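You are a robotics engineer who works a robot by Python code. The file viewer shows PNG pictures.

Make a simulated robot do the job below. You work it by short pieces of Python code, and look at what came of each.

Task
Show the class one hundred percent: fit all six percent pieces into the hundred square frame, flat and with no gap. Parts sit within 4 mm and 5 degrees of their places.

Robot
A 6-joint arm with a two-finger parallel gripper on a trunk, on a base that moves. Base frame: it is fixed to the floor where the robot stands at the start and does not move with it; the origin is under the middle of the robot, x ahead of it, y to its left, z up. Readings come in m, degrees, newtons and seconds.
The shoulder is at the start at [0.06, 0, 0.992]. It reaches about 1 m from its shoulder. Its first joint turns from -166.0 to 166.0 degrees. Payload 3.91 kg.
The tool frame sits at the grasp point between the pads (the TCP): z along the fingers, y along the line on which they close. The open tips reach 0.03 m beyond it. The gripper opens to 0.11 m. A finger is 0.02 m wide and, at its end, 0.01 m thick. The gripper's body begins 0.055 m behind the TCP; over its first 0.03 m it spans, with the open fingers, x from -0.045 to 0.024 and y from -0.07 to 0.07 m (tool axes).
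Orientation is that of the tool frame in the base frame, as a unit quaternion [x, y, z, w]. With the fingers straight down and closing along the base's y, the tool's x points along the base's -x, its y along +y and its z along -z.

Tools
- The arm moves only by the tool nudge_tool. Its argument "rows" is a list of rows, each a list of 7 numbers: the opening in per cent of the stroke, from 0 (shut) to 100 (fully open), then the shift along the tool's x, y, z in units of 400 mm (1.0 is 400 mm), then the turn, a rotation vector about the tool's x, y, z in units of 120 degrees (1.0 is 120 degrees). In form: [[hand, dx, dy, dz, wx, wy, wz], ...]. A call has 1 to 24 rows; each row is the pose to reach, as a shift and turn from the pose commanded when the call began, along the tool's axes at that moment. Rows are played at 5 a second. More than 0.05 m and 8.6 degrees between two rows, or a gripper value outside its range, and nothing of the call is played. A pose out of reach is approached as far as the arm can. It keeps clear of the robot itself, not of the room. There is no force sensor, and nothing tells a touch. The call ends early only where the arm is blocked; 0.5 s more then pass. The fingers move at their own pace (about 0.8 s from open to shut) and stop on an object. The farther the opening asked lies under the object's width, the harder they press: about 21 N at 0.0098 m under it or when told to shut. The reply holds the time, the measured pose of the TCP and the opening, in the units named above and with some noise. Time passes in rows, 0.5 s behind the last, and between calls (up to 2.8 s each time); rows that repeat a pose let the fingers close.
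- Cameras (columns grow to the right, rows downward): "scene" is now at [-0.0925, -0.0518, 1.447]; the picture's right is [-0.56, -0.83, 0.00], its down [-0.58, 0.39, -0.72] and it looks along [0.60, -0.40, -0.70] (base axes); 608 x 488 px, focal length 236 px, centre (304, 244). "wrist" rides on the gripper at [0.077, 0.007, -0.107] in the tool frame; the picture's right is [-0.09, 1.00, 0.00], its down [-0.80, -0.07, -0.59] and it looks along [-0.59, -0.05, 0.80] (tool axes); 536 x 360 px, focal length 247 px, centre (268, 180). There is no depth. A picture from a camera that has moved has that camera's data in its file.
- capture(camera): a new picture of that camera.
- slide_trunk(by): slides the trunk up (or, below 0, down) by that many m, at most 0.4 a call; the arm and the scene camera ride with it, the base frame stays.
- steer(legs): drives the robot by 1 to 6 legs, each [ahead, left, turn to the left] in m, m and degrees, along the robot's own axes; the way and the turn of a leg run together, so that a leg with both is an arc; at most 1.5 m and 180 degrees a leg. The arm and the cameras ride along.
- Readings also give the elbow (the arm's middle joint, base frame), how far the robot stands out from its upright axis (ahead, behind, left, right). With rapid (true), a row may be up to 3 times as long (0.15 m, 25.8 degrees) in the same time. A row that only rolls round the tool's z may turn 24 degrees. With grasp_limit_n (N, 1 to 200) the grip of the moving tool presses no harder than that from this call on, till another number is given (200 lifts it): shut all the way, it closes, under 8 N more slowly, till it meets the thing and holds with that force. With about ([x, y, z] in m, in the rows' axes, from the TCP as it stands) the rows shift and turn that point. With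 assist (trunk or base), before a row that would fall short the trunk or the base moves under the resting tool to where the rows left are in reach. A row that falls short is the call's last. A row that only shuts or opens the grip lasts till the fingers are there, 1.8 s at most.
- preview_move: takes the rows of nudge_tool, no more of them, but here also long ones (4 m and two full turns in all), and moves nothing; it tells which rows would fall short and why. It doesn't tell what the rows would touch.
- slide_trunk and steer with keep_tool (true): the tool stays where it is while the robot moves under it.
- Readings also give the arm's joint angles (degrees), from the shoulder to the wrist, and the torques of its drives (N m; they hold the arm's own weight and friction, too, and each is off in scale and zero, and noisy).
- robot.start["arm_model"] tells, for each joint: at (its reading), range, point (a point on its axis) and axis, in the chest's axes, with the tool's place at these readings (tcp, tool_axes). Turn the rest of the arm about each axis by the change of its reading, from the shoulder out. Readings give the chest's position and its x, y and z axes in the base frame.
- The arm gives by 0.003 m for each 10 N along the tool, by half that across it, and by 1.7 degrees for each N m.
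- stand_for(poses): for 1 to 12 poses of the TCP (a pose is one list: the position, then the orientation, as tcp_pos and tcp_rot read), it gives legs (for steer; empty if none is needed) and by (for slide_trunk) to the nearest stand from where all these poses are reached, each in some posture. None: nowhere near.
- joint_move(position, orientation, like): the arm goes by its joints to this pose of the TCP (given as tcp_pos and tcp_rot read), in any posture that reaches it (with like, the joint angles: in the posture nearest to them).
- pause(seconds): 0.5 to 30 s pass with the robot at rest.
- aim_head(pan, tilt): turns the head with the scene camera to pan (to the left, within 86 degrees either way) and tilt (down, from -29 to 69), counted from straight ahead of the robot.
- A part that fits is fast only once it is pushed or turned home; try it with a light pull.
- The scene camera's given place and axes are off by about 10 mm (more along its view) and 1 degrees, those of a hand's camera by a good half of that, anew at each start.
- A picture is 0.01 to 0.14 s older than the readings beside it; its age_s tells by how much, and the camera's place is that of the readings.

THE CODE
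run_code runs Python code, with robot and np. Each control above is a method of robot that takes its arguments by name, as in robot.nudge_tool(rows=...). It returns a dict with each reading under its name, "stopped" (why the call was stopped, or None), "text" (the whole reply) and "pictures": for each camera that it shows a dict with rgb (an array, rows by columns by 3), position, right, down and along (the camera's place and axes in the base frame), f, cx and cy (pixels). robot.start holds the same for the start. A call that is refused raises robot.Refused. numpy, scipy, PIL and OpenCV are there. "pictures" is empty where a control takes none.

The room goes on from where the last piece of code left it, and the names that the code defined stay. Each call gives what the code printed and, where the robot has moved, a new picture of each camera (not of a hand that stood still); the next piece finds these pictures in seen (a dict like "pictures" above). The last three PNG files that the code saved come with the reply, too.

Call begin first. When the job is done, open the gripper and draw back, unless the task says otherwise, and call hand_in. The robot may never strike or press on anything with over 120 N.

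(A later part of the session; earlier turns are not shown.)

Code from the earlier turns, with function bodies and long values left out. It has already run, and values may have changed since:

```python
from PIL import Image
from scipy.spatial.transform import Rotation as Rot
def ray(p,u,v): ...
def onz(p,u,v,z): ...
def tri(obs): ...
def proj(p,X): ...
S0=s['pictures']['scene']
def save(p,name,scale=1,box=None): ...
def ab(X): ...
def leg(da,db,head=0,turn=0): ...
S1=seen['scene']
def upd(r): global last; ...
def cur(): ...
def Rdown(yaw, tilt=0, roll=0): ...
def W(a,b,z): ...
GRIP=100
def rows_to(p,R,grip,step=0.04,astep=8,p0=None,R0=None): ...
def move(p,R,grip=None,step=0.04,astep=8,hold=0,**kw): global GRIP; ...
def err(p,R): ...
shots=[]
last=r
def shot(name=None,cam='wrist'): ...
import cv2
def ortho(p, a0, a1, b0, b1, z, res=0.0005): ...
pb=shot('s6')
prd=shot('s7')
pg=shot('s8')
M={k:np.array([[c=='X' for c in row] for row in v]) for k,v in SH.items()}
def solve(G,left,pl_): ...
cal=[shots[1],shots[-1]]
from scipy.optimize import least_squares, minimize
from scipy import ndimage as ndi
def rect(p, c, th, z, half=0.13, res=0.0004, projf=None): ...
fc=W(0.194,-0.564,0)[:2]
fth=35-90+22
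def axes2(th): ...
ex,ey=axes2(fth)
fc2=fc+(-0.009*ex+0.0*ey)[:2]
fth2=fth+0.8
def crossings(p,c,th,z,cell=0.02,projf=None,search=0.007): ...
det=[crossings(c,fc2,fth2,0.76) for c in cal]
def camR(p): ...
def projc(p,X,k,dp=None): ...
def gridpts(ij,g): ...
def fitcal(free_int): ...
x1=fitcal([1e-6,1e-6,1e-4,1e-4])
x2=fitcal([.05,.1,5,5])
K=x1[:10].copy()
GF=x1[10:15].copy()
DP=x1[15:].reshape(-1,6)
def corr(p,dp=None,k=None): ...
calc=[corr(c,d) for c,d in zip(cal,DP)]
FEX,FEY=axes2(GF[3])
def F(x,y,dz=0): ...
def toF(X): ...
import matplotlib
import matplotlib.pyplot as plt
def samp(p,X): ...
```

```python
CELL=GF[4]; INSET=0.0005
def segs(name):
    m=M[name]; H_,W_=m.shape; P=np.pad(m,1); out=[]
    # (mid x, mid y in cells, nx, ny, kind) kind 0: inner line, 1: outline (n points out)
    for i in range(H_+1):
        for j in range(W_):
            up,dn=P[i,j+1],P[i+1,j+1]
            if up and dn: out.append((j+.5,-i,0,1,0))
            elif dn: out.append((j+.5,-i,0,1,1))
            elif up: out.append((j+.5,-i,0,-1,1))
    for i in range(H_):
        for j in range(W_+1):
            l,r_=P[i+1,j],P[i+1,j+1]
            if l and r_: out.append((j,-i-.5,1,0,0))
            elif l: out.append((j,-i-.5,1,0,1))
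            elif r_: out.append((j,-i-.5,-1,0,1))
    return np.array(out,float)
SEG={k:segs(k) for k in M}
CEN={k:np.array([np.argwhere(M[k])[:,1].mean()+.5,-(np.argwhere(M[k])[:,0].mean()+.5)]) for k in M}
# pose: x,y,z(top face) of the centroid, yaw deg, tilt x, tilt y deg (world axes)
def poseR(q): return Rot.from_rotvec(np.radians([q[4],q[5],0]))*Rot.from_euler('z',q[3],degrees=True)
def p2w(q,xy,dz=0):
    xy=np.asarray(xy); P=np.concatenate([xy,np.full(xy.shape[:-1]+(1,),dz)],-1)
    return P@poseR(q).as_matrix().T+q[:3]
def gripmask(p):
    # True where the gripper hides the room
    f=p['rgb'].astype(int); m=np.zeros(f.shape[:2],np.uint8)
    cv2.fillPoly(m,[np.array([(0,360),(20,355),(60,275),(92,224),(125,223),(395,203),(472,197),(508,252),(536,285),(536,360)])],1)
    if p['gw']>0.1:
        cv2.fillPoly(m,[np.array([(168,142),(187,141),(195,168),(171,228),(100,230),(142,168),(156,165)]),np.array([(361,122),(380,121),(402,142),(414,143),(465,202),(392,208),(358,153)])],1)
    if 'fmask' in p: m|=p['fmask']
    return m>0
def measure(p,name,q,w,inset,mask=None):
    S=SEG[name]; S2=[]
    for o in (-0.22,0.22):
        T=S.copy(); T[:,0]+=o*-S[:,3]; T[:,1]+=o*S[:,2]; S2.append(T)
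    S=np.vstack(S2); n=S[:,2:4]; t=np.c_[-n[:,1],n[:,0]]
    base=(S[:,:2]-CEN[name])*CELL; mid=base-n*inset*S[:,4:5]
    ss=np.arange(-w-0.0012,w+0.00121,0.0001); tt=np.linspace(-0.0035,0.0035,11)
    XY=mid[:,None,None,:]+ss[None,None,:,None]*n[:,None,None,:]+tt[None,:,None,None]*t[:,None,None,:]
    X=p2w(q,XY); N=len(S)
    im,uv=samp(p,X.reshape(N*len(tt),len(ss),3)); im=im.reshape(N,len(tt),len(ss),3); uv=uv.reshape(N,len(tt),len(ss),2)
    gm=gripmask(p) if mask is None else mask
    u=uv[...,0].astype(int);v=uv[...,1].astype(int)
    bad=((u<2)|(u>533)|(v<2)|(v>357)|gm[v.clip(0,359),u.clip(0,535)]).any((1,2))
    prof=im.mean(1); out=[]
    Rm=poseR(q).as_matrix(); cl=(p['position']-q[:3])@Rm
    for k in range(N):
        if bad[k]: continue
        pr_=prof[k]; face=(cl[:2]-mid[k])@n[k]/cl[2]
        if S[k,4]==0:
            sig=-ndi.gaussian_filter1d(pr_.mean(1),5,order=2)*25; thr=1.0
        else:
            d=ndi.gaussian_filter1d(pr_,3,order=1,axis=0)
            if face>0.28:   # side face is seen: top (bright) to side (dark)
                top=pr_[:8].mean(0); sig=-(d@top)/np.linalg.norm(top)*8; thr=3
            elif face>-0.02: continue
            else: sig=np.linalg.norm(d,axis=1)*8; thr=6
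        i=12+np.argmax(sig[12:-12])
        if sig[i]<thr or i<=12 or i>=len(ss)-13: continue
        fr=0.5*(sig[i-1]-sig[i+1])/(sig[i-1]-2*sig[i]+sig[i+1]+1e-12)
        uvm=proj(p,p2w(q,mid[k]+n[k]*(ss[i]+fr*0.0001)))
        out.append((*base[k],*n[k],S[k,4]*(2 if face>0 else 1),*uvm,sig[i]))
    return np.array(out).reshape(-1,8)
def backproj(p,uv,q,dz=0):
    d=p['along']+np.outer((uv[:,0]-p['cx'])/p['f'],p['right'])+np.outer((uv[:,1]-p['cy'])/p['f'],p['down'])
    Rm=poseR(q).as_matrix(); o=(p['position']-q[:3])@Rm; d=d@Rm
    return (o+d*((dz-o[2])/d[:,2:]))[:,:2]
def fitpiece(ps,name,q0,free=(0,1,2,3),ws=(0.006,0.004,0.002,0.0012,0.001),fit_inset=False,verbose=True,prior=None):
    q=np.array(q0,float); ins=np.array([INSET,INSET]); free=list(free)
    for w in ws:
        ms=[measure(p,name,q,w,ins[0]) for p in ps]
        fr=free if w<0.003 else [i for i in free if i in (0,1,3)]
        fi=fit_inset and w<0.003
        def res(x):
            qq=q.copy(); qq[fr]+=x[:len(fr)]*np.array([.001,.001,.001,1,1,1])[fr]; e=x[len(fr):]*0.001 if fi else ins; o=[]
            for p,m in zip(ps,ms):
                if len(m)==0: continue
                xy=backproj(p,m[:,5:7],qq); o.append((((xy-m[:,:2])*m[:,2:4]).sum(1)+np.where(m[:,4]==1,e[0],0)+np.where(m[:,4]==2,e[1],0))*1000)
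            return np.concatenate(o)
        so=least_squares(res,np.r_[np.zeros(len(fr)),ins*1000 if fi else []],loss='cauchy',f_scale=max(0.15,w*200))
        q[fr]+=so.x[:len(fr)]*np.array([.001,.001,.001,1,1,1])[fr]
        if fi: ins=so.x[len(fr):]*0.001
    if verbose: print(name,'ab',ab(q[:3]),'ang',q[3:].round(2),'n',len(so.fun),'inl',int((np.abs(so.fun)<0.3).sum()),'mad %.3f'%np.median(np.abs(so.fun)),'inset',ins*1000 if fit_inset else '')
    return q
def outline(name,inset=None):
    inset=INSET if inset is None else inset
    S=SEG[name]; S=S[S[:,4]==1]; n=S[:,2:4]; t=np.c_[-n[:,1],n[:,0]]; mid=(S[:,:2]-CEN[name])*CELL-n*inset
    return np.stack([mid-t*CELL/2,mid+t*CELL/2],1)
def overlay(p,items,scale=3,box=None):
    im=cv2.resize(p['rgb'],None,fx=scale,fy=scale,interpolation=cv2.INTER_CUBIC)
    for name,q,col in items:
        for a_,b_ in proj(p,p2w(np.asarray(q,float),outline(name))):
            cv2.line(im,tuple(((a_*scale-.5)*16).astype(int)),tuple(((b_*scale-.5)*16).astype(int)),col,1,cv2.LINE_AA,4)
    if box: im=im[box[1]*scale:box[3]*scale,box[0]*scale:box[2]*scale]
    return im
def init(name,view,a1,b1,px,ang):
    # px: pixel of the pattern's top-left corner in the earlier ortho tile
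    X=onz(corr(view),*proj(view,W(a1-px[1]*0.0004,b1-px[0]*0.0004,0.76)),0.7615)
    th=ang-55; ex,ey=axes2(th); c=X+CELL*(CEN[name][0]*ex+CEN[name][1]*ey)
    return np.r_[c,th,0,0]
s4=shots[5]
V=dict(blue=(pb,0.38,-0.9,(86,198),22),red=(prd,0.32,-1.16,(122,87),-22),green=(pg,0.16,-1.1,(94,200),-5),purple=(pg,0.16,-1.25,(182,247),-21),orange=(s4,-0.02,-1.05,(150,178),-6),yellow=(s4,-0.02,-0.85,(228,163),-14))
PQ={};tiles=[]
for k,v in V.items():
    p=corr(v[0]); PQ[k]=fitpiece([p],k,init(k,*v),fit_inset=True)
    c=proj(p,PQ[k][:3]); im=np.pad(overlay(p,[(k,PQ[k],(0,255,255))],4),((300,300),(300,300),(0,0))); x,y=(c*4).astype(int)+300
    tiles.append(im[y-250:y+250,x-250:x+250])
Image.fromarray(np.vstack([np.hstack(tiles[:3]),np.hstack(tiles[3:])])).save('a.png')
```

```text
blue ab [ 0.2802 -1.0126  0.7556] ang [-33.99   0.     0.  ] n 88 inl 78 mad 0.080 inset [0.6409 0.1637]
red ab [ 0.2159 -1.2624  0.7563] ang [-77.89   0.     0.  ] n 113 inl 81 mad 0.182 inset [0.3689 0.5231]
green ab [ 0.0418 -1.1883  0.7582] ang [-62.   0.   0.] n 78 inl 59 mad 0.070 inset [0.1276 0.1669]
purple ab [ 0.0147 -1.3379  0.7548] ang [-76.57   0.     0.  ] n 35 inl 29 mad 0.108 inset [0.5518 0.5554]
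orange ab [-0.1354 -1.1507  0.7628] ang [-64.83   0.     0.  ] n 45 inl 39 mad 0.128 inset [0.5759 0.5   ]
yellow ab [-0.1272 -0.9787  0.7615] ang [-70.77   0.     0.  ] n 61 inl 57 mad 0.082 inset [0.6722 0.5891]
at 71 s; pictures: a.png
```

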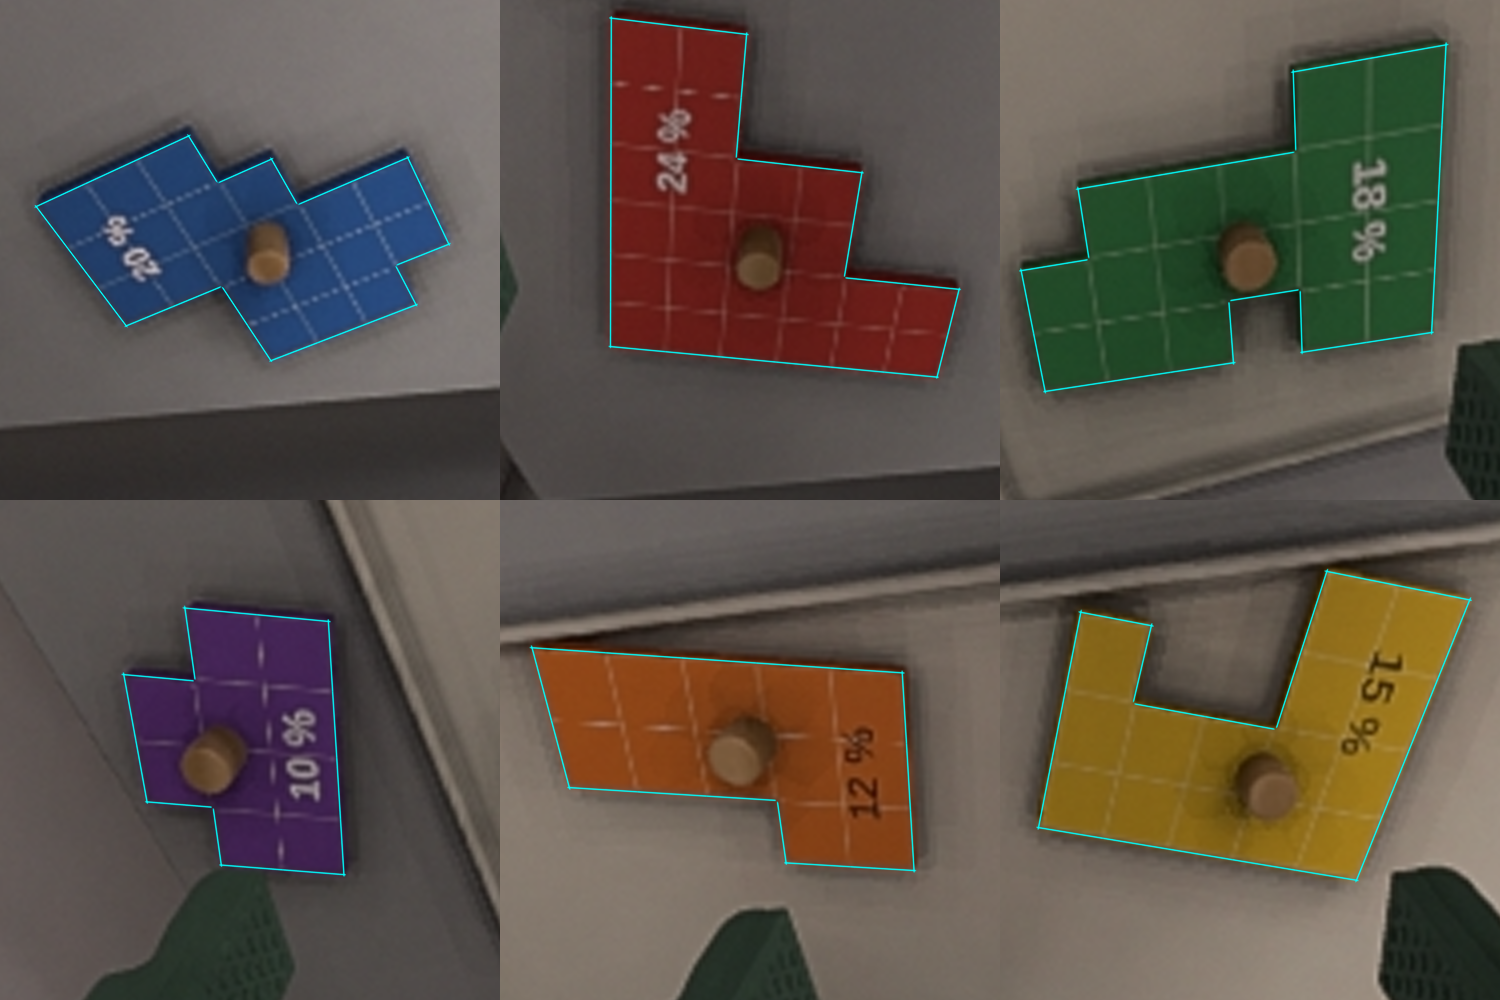

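```python
c4=corr(s4)
for uv in [(2,38),(130,19),(268,0.5)]: print('edge',ab(onz(c4,*uv,0.749)))
c2=corr(pg)
for uv in [(76,2),(140,105),(205,213)]: print('right edge',ab(onz(c2,*uv,0.749)))
# views of each piece from all survey shots
def knobtop(p,q,guess):
    # centre of the wooden knob's blob
    c=proj(p,p2w(q,np.array(guess),0.012)); f=p['rgb'].astype(float); return c
tiles=[]
for k,v in V.items():
    p=corr(v[0]); q=PQ[k]
    g=np.arange(-0.07,0.07,0.00028); XY=np.stack(np.meshgrid(g,-g),-1)
    im,_=samp(p,p2w(q,XY)); im=np.ascontiguousarray((im*1.5).clip(0,255).astype(np.uint8))[:500,:500].copy()
    cv2.drawMarker(im,(250,250),(0,255,255),cv2.MARKER_CROSS,12)
    cl=(p['position']-q[:3])@poseR(q).as_matrix(); print(k,'centroid',CEN[k],'cam in piece',cl)
    tiles.append(im)
Image.fromarray(np.vstack([np.hstack(tiles[:3]),np.hstack(tiles[3:])])).save('a.png')
```

```text
edge [-0.2164 -1.3103  0.749 ]
edge [-0.2185 -1.1735  0.749 ]
edge [-0.2191 -1.0365  0.749 ]
right edge [-0.1112 -1.384   0.749 ]
right edge [-0.008  -1.3822  0.749 ]
right edge [ 0.1732 -1.3823  0.749 ]
blue centroid [ 3.15 -2.5 ] cam in piece [-0.0863 -0.1778  0.2797]
red centroid [ 3.6667 -2.3333] cam in piece [ 0.0015 -0.1721  0.2806]
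green centroid [ 2.6667 -1.7222] cam in piece [ 0.0361 -0.0995  0.2802]
purple centroid [ 1.3 -2. ] cam in piece [-0.0891 -0.1169  0.2836]
orange centroid [ 2.25 -1.75] cam in piece [-0.0965 -0.1013  0.2779]
yellow centroid [ 2.2333 -1.6333] cam in piece [ 0.0823 -0.0719  0.2792]
at 71 s; pictures: a.png
```

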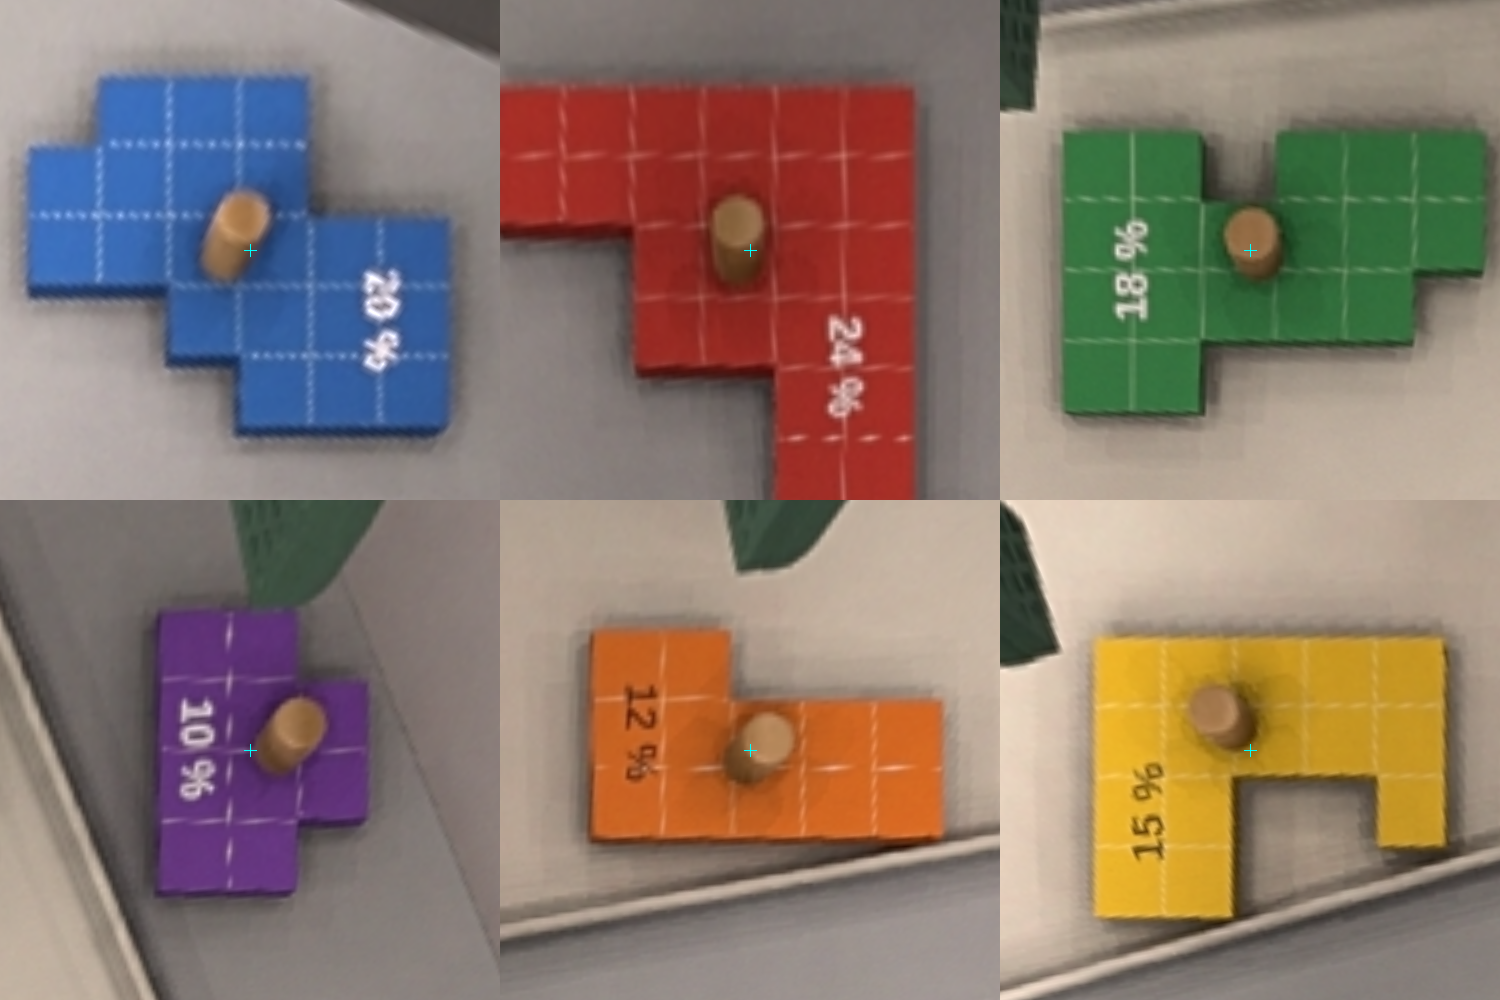

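```python
KN=dict(red=[-0.0033,-0.0033],blue=[-0.007,-0.0025],green=[0.0028,-0.0022],purple=[0.0074,-0.0003],orange=[-0.0014,-0.0034],yellow=[-0.0042,0.0057])
KN={k:np.array(v) for k,v in KN.items()}
def baseab(): return ab(np.array([*last['robot x, y, heading'][:2],0]))
def drive(a_,b_):
    c=baseab(); r=upd(robot.steer(legs=[leg(a_-c[0],b_-c[1],last['robot x, y, heading'][2])])); print('base',baseab(),r['robot x, y, heading']); return r
r=move(W(0.08,-0.8,0.93),Rdown(10))
drive(-0.528,-1.04)
kn=p2w(PQ['red'],KN['red'])
vs=[]
for z_,yaw in [(0.87,35),(0.84,-20)]:
    r=move([kn[0],kn[1],z_],Rdown(yaw),hold=1); print(err([kn[0],kn[1],z_],Rdown(yaw)),r['joint angles'])
    p=corr(shot('red')); vs.append(p); q=fitpiece([p],'red',PQ['red'],free=range(6),fit_inset=True)
q=fitpiece(vs,'red',PQ['red'],fit_inset=True)
Image.fromarray(overlay(vs[-1],[('red',q,(0,255,255))],3,(60,0,480,240))).save('a.png')
```

```text
base [-0.528  -1.0372  0.    ] [0.1624, -1.1525, 36.3]
(array([-1.0306,  0.4762, -2.2   ]), array([-0.1496, -0.2874, -0.0224])) [14.2, 66.4, 0.0, 37.0, 0.1, 76.7, -12.9]
red ab [ 0.2171 -1.2602  0.754 ] ang [-77.88   0.06  -0.47] n 109 inl 109 mad 0.082 inset [0.3889 0.5035]
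(array([1.5694, 0.1762, 2.5   ]), array([ 0.2258, -0.0398,  0.2816])) [13.9, 68.2, 0.0, 38.9, -0.2, 72.8, 43.0]
red ab [ 0.2187 -1.2611  0.7561] ang [-77.82   0.33  -0.13] n 102 inl 101 mad 0.050 inset [0.3621 0.4962]
red ab [ 0.2188 -1.2611  0.7559] ang [-77.96   0.     0.  ] n 161 inl 138 mad 0.077 inset [0.4858 0.4057]
at 80 s; pictures: scene, wrist, a.png
```

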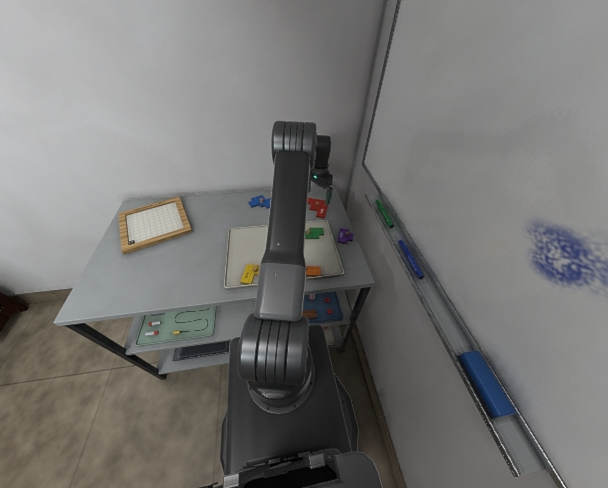

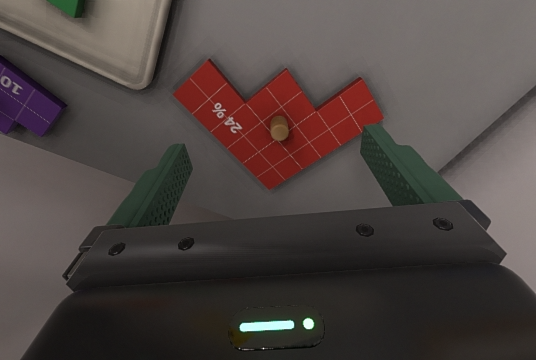

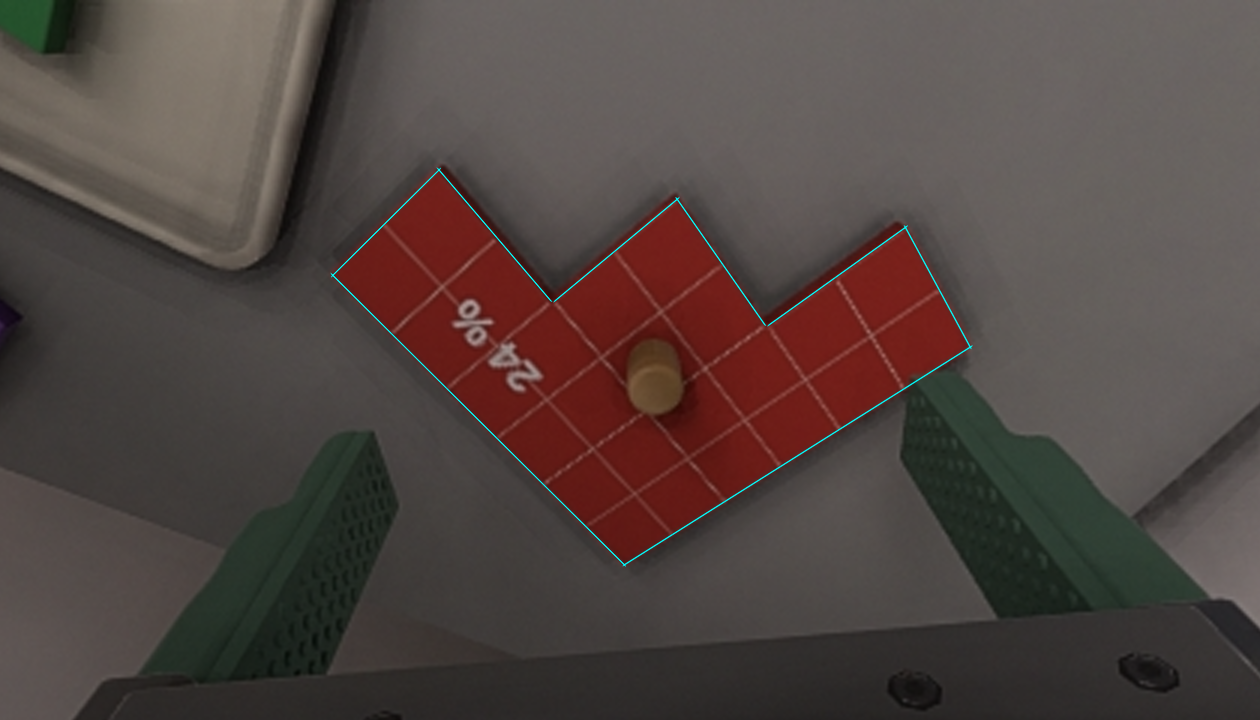

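```python
PQ['red']=q
ts=[];rs=[]
for p in shots[1:]:
    Rt=Rot.from_quat(p['q']); ts.append(Rt.inv().apply(p['position']-p['tcp'])); rs.append(Rt.inv()*Rot.from_matrix(camR(p)))
ts=np.array(ts); print(np.median(ts,0),ts.std(0)); Rn=Rot.concatenate(rs).mean(); print(np.degrees((Rot.concatenate(rs)*Rn.inv()).as_rotvec()).std(0))
TC=np.median(ts,0)+Rn.apply(K[:3]); RC=Rn*Rot.from_rotvec(K[3:6]); print(TC)
def toolcam(p):
    q=dict(p); R=RC.as_matrix(); q.update(position=TC.copy(),right=R[:,0],down=R[:,1],along=R[:,2]); return q
def grip(g,n=1,**kw):
    global GRIP
    GRIP=g; return upd(robot.nudge_tool(rows=[[float(g),0,0,0,0,0,0]]*n,**kw))
fv=[shots[-1]]
for g in (60,30,12):
    r=grip(g,3); print(r['grip_width'],r['tcp_pos']); fv.append(shot('fing'))
tiles=[]
for p in fv:
    t=toolcam(p); im=cv2.resize(p['rgb'],None,fx=5,fy=5,interpolation=cv2.INTER_CUBIC); im=(im*1.5).clip(0,255).astype(np.uint8)
    for sx in (-1,1):
        for sy in (-1,1):
            u=proj(t,np.array([sx*0.01,sy*p['gw']/2,0.03])); cv2.drawMarker(im,tuple((u*5).astype(int)),(255,255,0),cv2.MARKER_CROSS,9)
    tiles.append(im[110*5:180*5,140*5:420*5])
Image.fromarray(np.vstack(tiles)).save('a.png')
```

```text
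[ 0.0782  0.0064 -0.1066] [0.0013 0.0007 0.0011]
[0.0903 0.0885 0.097 ]
[ 0.0773  0.0037 -0.108 ]
0.0655 [0.8936, -0.9089, 0.8371]
0.0326 [0.8938, -0.9094, 0.8371]
0.0127 [0.8938, -0.9093, 0.837]
at 84 s; pictures: scene, wrist, a.png
```

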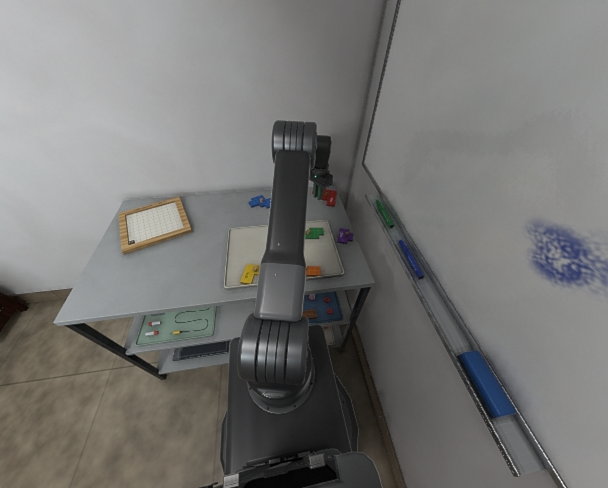

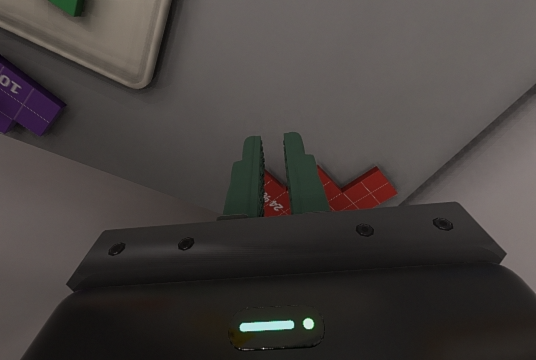

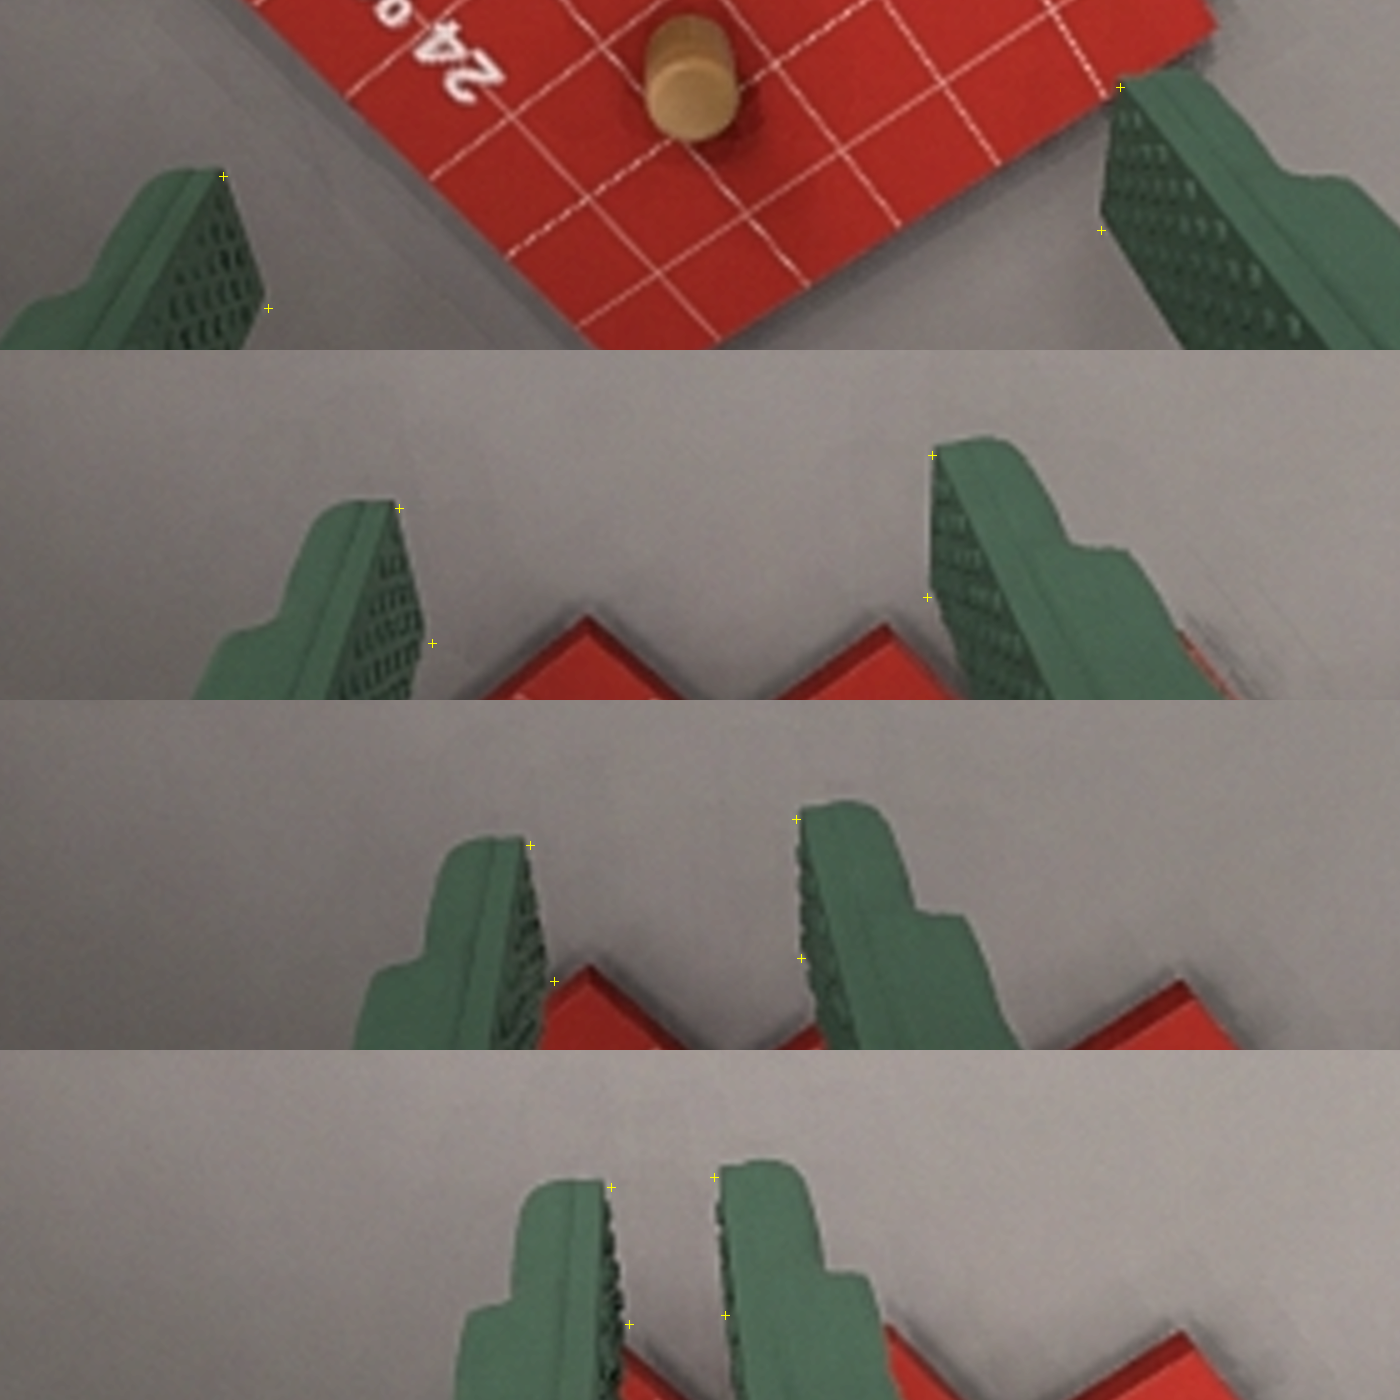

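```python
TIP=0.033
r=grip(100,2)
p0,R0=cur()
r=move(p0+np.array([0,0,0.09]),Rdown(-20))
r=move(W(0.2,-1.25,0.93),Rdown(15)); print(r['text'])
p=corr(shot('red2'))
Image.fromarray(ortho(p,0.05,0.45,-1.5,-1.0,0.756,0.0005)).save('a.png')
Image.fromarray(np.hstack([ortho(corr(f),0.05,0.45,-1.5,-1.1,0.756,0.0008) for f in fv[:3]])).save('b.png')
```

```text
t: 88.0
tcp_pos: [0.8802, -0.9097, 0.9306]
tcp_rot: [-0.129, 0.992, 0.001, 0.0]
grip_width: 0.1102
joint angles: [13.5, 60.5, 0.0, 39.5, 0.0, 80.0, 8.1]
joint torques: [0.02, -38.34, 0.59, -6.19, -0.38, -0.08, -0.18]
elbow: [0.5375, -0.987, 1.2483]
joints allow a turn about the tool's z of: [160.0, -180.0]
trunk travel left (down, up): [-0.407, 0.133]
robot x, y, heading: [0.1624, -1.1526, 36.3]
stands out: [0.78, 0.28, 0.28, 0.296]
chest position: [0.1652, -1.1569, 0.9915]
chest axes: [[0.8041, 0.5945, -0.0019], [-0.5945, 0.8041, 0.0007], [0.002, 0.0006, 1.0]]
head pan, tilt: [-10.1, 48.0]
at 88 s; pictures: scene, wrist, a.png, b.png
```

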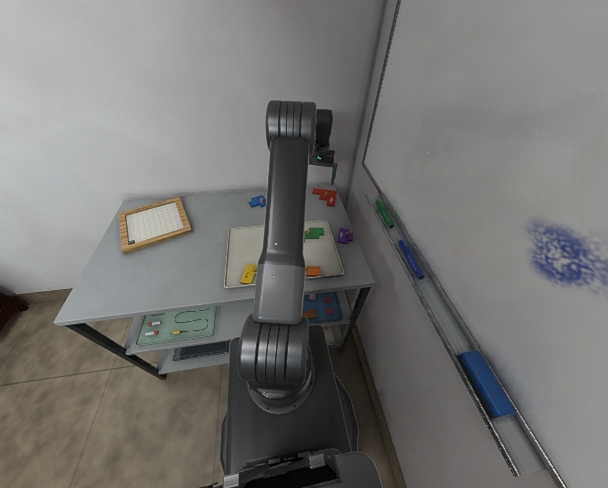

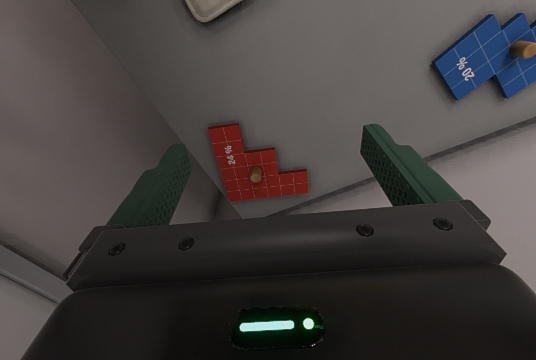

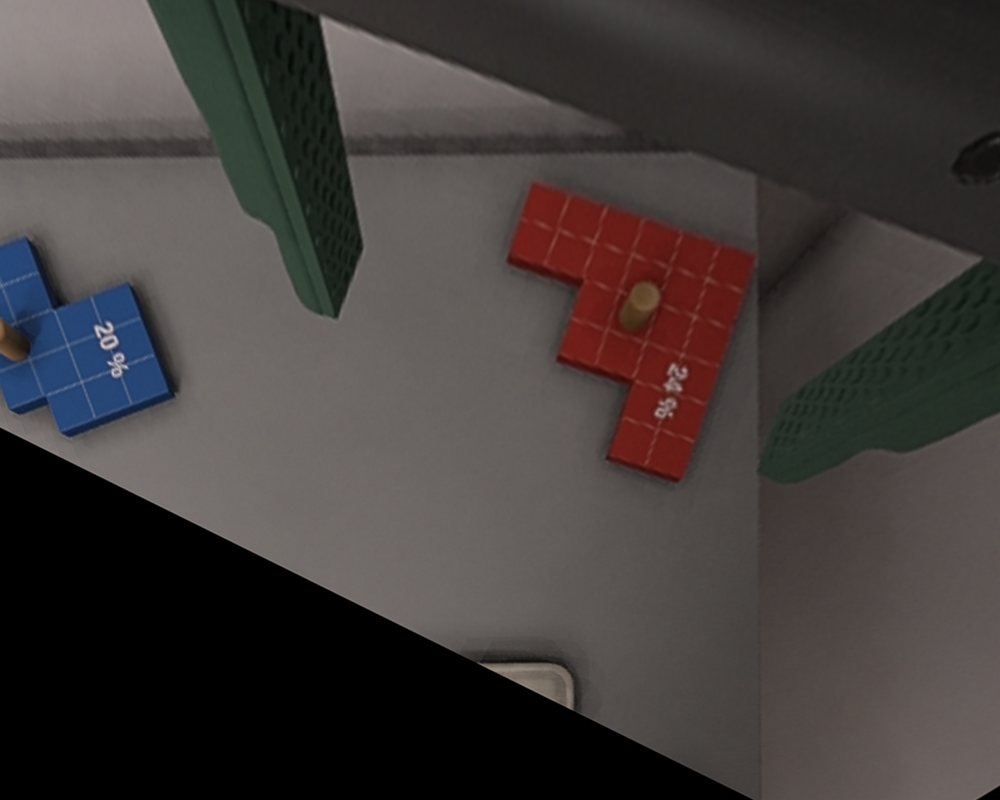

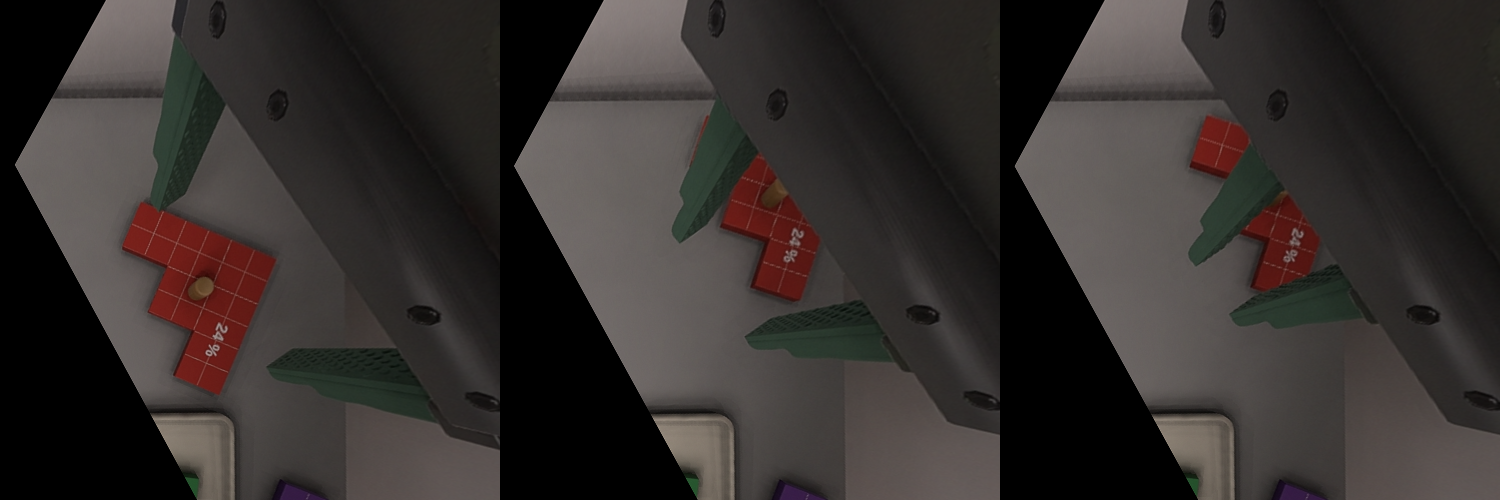

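```python
q=PQ['red'].copy(); q[:2]+=(W(0.29,-1.317,0)-p2w(q,KN['red']))[:2]; q[3]+=3
PQ['red']=fitpiece([p],'red',q); print(ab(p2w(PQ['red'],KN['red'])))
Sn=seen['scene']
save(Sn,'a.png',3,(300,100,608,488)); save(S1,'b.png',4,(40,40,340,240))
for n,o in dict(green=[(S1,144,88),(Sn,386,214)],blue=[(S1,186,87),(Sn,411,259)],eraser=[(S1,252,85),(Sn,487,383)],wbcorner=[(S1,73,86),(Sn,363,166),(S0,330,137)]).items():
    X,e=tri(o); print(n,ab(X),e)
```

```text
red ab [ 0.2932 -1.3199  0.7566] ang [-73.15   0.     0.  ] n 109 inl 78 mad 0.180 inset 
[ 0.2911 -1.3157  0.7566]
green [-0.0796 -1.4038  0.9463] [0.0018, 0.0018]
blue [-0.2705 -1.3974  0.9495] [0.0022, 0.0022]
eraser [-0.5689 -1.4119  0.9423] [0.0087, 0.0087]
wbcorner [ 0.2765 -1.4544  0.9203] [0.0247, 0.0131, 0.015]
at 88 s; pictures: a.png, b.png
```

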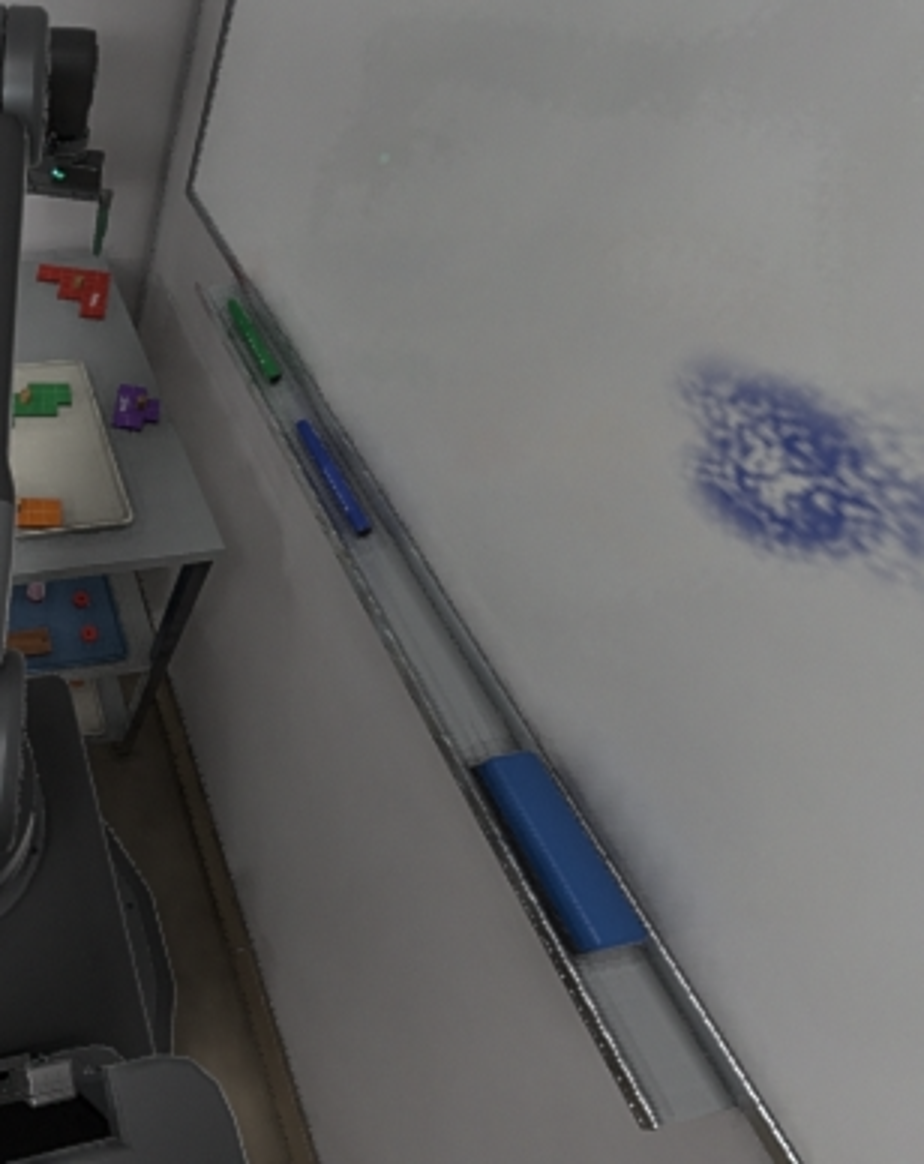

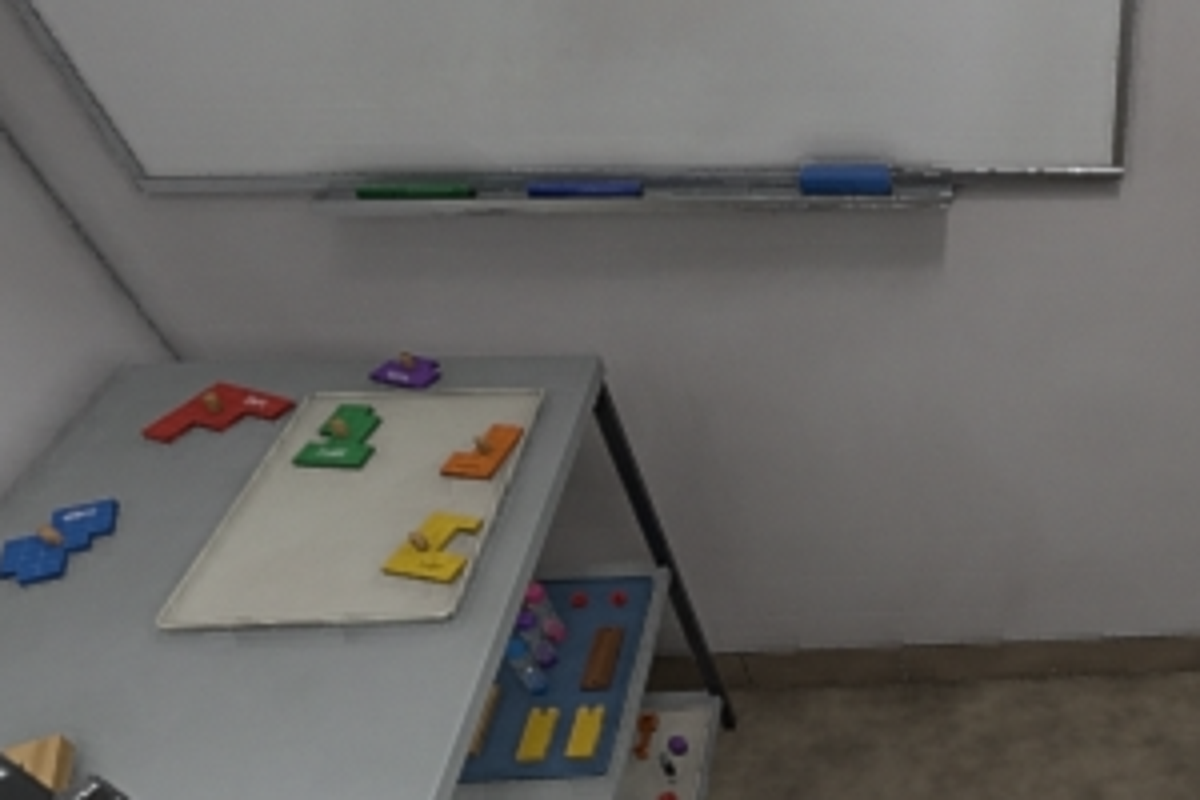

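```python
CMD=None
def look(name=None):
    global CMD
    p=corr(shot(name)); Rt=Rot.from_matrix(camR(p))*RC.inv(); p['tR']=Rt; p['tp']=p['position']-Rt.apply(TC); CMD=(p['tp'].copy(),Rt); return p
def move(p,R,grip=None,step=0.04,astep=8,hold=0,**kw):
    global GRIP,CMD
    if grip is not None: GRIP=grip
    p=np.asarray(p,float)
    for it in range(8):
        p0,R0=CMD if CMD is not None else cur()
        d,w,n=rows_to(p,R,GRIP,step,astep,p0,R0)
        m=min(n,24-hold)
        rows=[[float(GRIP),*map(float,d*(i/n)/0.4),*map(float,w*(i/n)/120)] for i in range(1,m+1)]
        if m==n: rows+= [rows[-1]]*hold
        r=upd(robot.nudge_tool(rows=rows,**kw))
        CMD=(p0+R0.apply(d*m/n),R0*Rot.from_rotvec(np.radians(w*m/n)))
        if r['stopped'] or 'out of reach' in r['text']:
            CMD=None; print(r['text']); raise RuntimeError('move cut short')
        if m==n: break
    return r
def drive(a_,b_):
    global CMD
    CMD=None
    c=baseab(); r=upd(robot.steer(legs=[leg(a_-c[0],b_-c[1],last['robot x, y, heading'][2])])); print('base',baseab(),r['robot x, y, heading']); return r
def yawof(R): x=R.apply([-1,0,0]); return np.degrees(np.arctan2(x[1],x[0]))
def showknob(p,name,q,fn='a.png',sc=5):
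    im=overlay(p,[(name,q,(0,255,255))],sc); t=np.linspace(0,2*np.pi,24)
    for dz in (0,0.018):
        for u in proj(p,p2w(q,KN[name]+0.007*np.c_[np.cos(t),np.sin(t)],dz)): cv2.circle(im,tuple((u*sc).astype(int)),1,(255,255,255),-1)
    Image.fromarray((im[:230*sc,130*sc:430*sc]*1.3).clip(0,255).astype(np.uint8)).save(fn)
r=move(W(0.15,-1.18,0.92),Rdown(35))
drive(-0.518,-1.12)
kn=p2w(PQ['red'],KN['red'])
r=move([kn[0],kn[1],0.87],Rdown(35)); p=look(); PQ['red']=fitpiece([p],'red',PQ['red']); kn=p2w(PQ['red'],KN['red'])
r=move([kn[0],kn[1],0.83],Rdown(35),grip=45,hold=2); p=look(); PQ['red']=fitpiece([p],'red',PQ['red']); kn=p2w(PQ['red'],KN['red'])
print((kn-p['tp'])*1000, r['joint angles']); showknob(p,'red',PQ['red'])
```

```text
base [-0.5154 -1.1281  0.    ] [0.2249, -1.2197, 36.6]
red ab [ 0.2933 -1.3201  0.7563] ang [-73.11   0.     0.  ] n 110 inl 109 mad 0.077 inset 
red ab [ 0.2934 -1.3204  0.7558] ang [-73.13   0.     0.  ] n 94 inl 90 mad 0.090 inset 
[ -2.4463   2.561  -74.0202] [11.4, 80.2, 0.0, 14.3, 0.2, 84.9, -10.1]
at 93 s; pictures: scene, wrist, a.png
```

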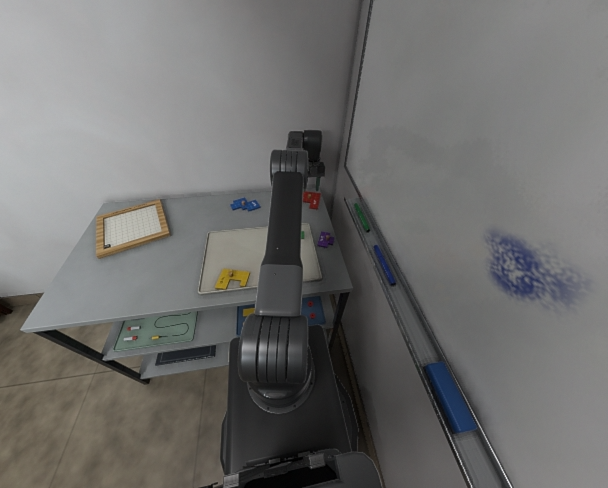

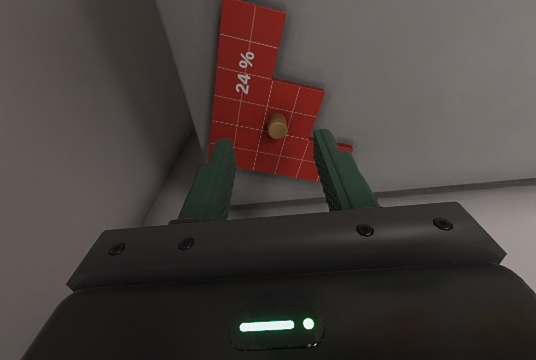

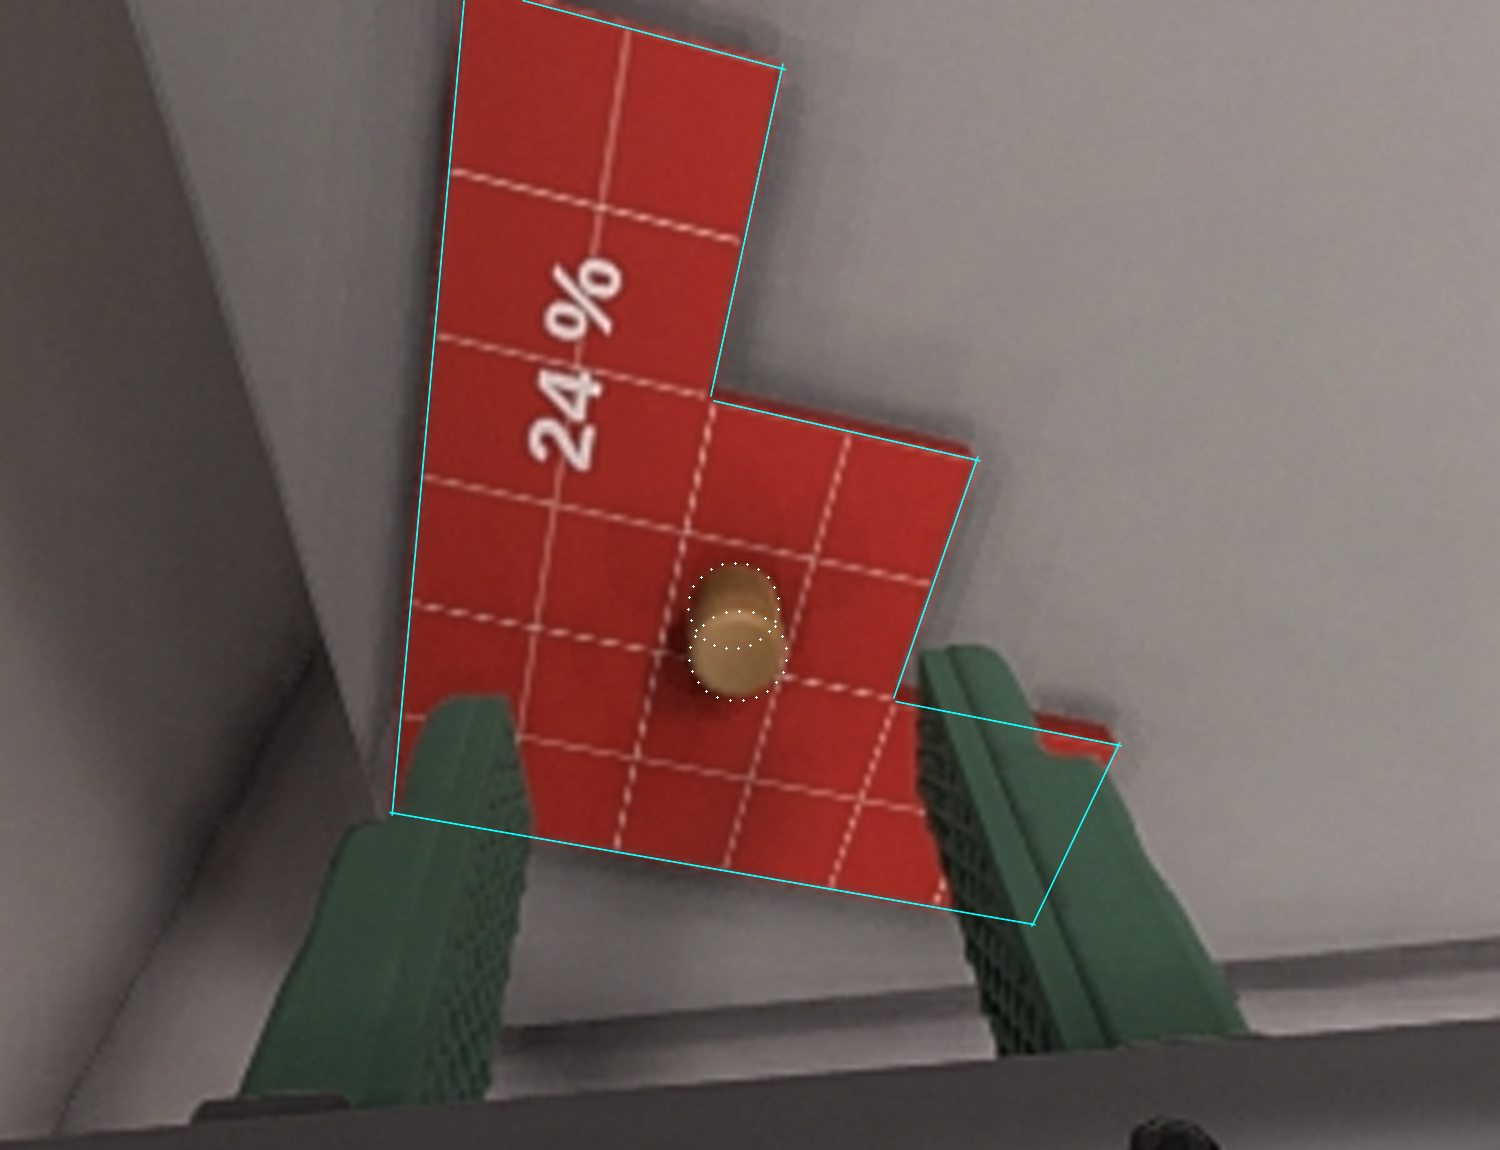

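```python
def fingermask(p):
    t=toolcam(p); m=np.zeros((360,536),np.uint8); h=p['gw']/2
    for sy in (-1,1):
        for (y0,y1,z0,z1,xw) in [(-0.0005,0.0125,0.005,0.0345,0.0115),(-0.0005,0.018,-0.06,0.014,0.0115)]:
            P=np.array([[x,sy*(h+y),z] for x in(-xw,xw) for y in (y0,y1) for z in (z0,z1)])
            cv2.fillConvexPoly(m,cv2.convexHull(proj(t,P).round().astype(np.int32)),1)
    return m
_look=look
def look(name=None):
    p=_look(name); p['fmask']=fingermask(p); return p
def align(name,dz,yaw,**kw):
    kn=p2w(PQ[name],KN[name]); r=move(kn+[0,0,TIP+dz],Rdown(yaw),**kw)
    p=look(); PQ[name]=fitpiece([p],name,PQ[name]); kn=p2w(PQ[name],KN[name])
    print('knob base in tool (mm)',p['tR'].inv().apply(kn-p['tp'])*1000,'tilt',np.degrees((p['tR']*Rdown(yaw).inv()).as_rotvec()).round(2),r['joint angles']); return p
p=align('red',0.010,35,step=0.012,hold=1)
p=align('red',0.003,35,step=0.004,hold=1)
showknob(p,'red',PQ['red'])
```

```text
red ab [ 0.2928 -1.3209  0.7556] ang [-73.11   0.     0.  ] n 73 inl 70 mad 0.090 inset 
knob base in tool (mm) [ 0.2685 -0.2605 44.1639] tilt [0.03 0.2  0.16] [11.1, 82.3, 0.0, 14.5, 0.2, 83.1, -9.9]
red ab [ 0.2936 -1.3201  0.7548] ang [-73.12   0.     0.  ] n 67 inl 64 mad 0.074 inset 
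knob base in tool (mm) [ 0.772   0.2945 34.9074] tilt [-0.35 -0.04 -0.33] [11.0, 83.1, 0.0, 14.3, -0.3, 82.6, -9.2]
at 95 s; pictures: scene, wrist, a.png
```

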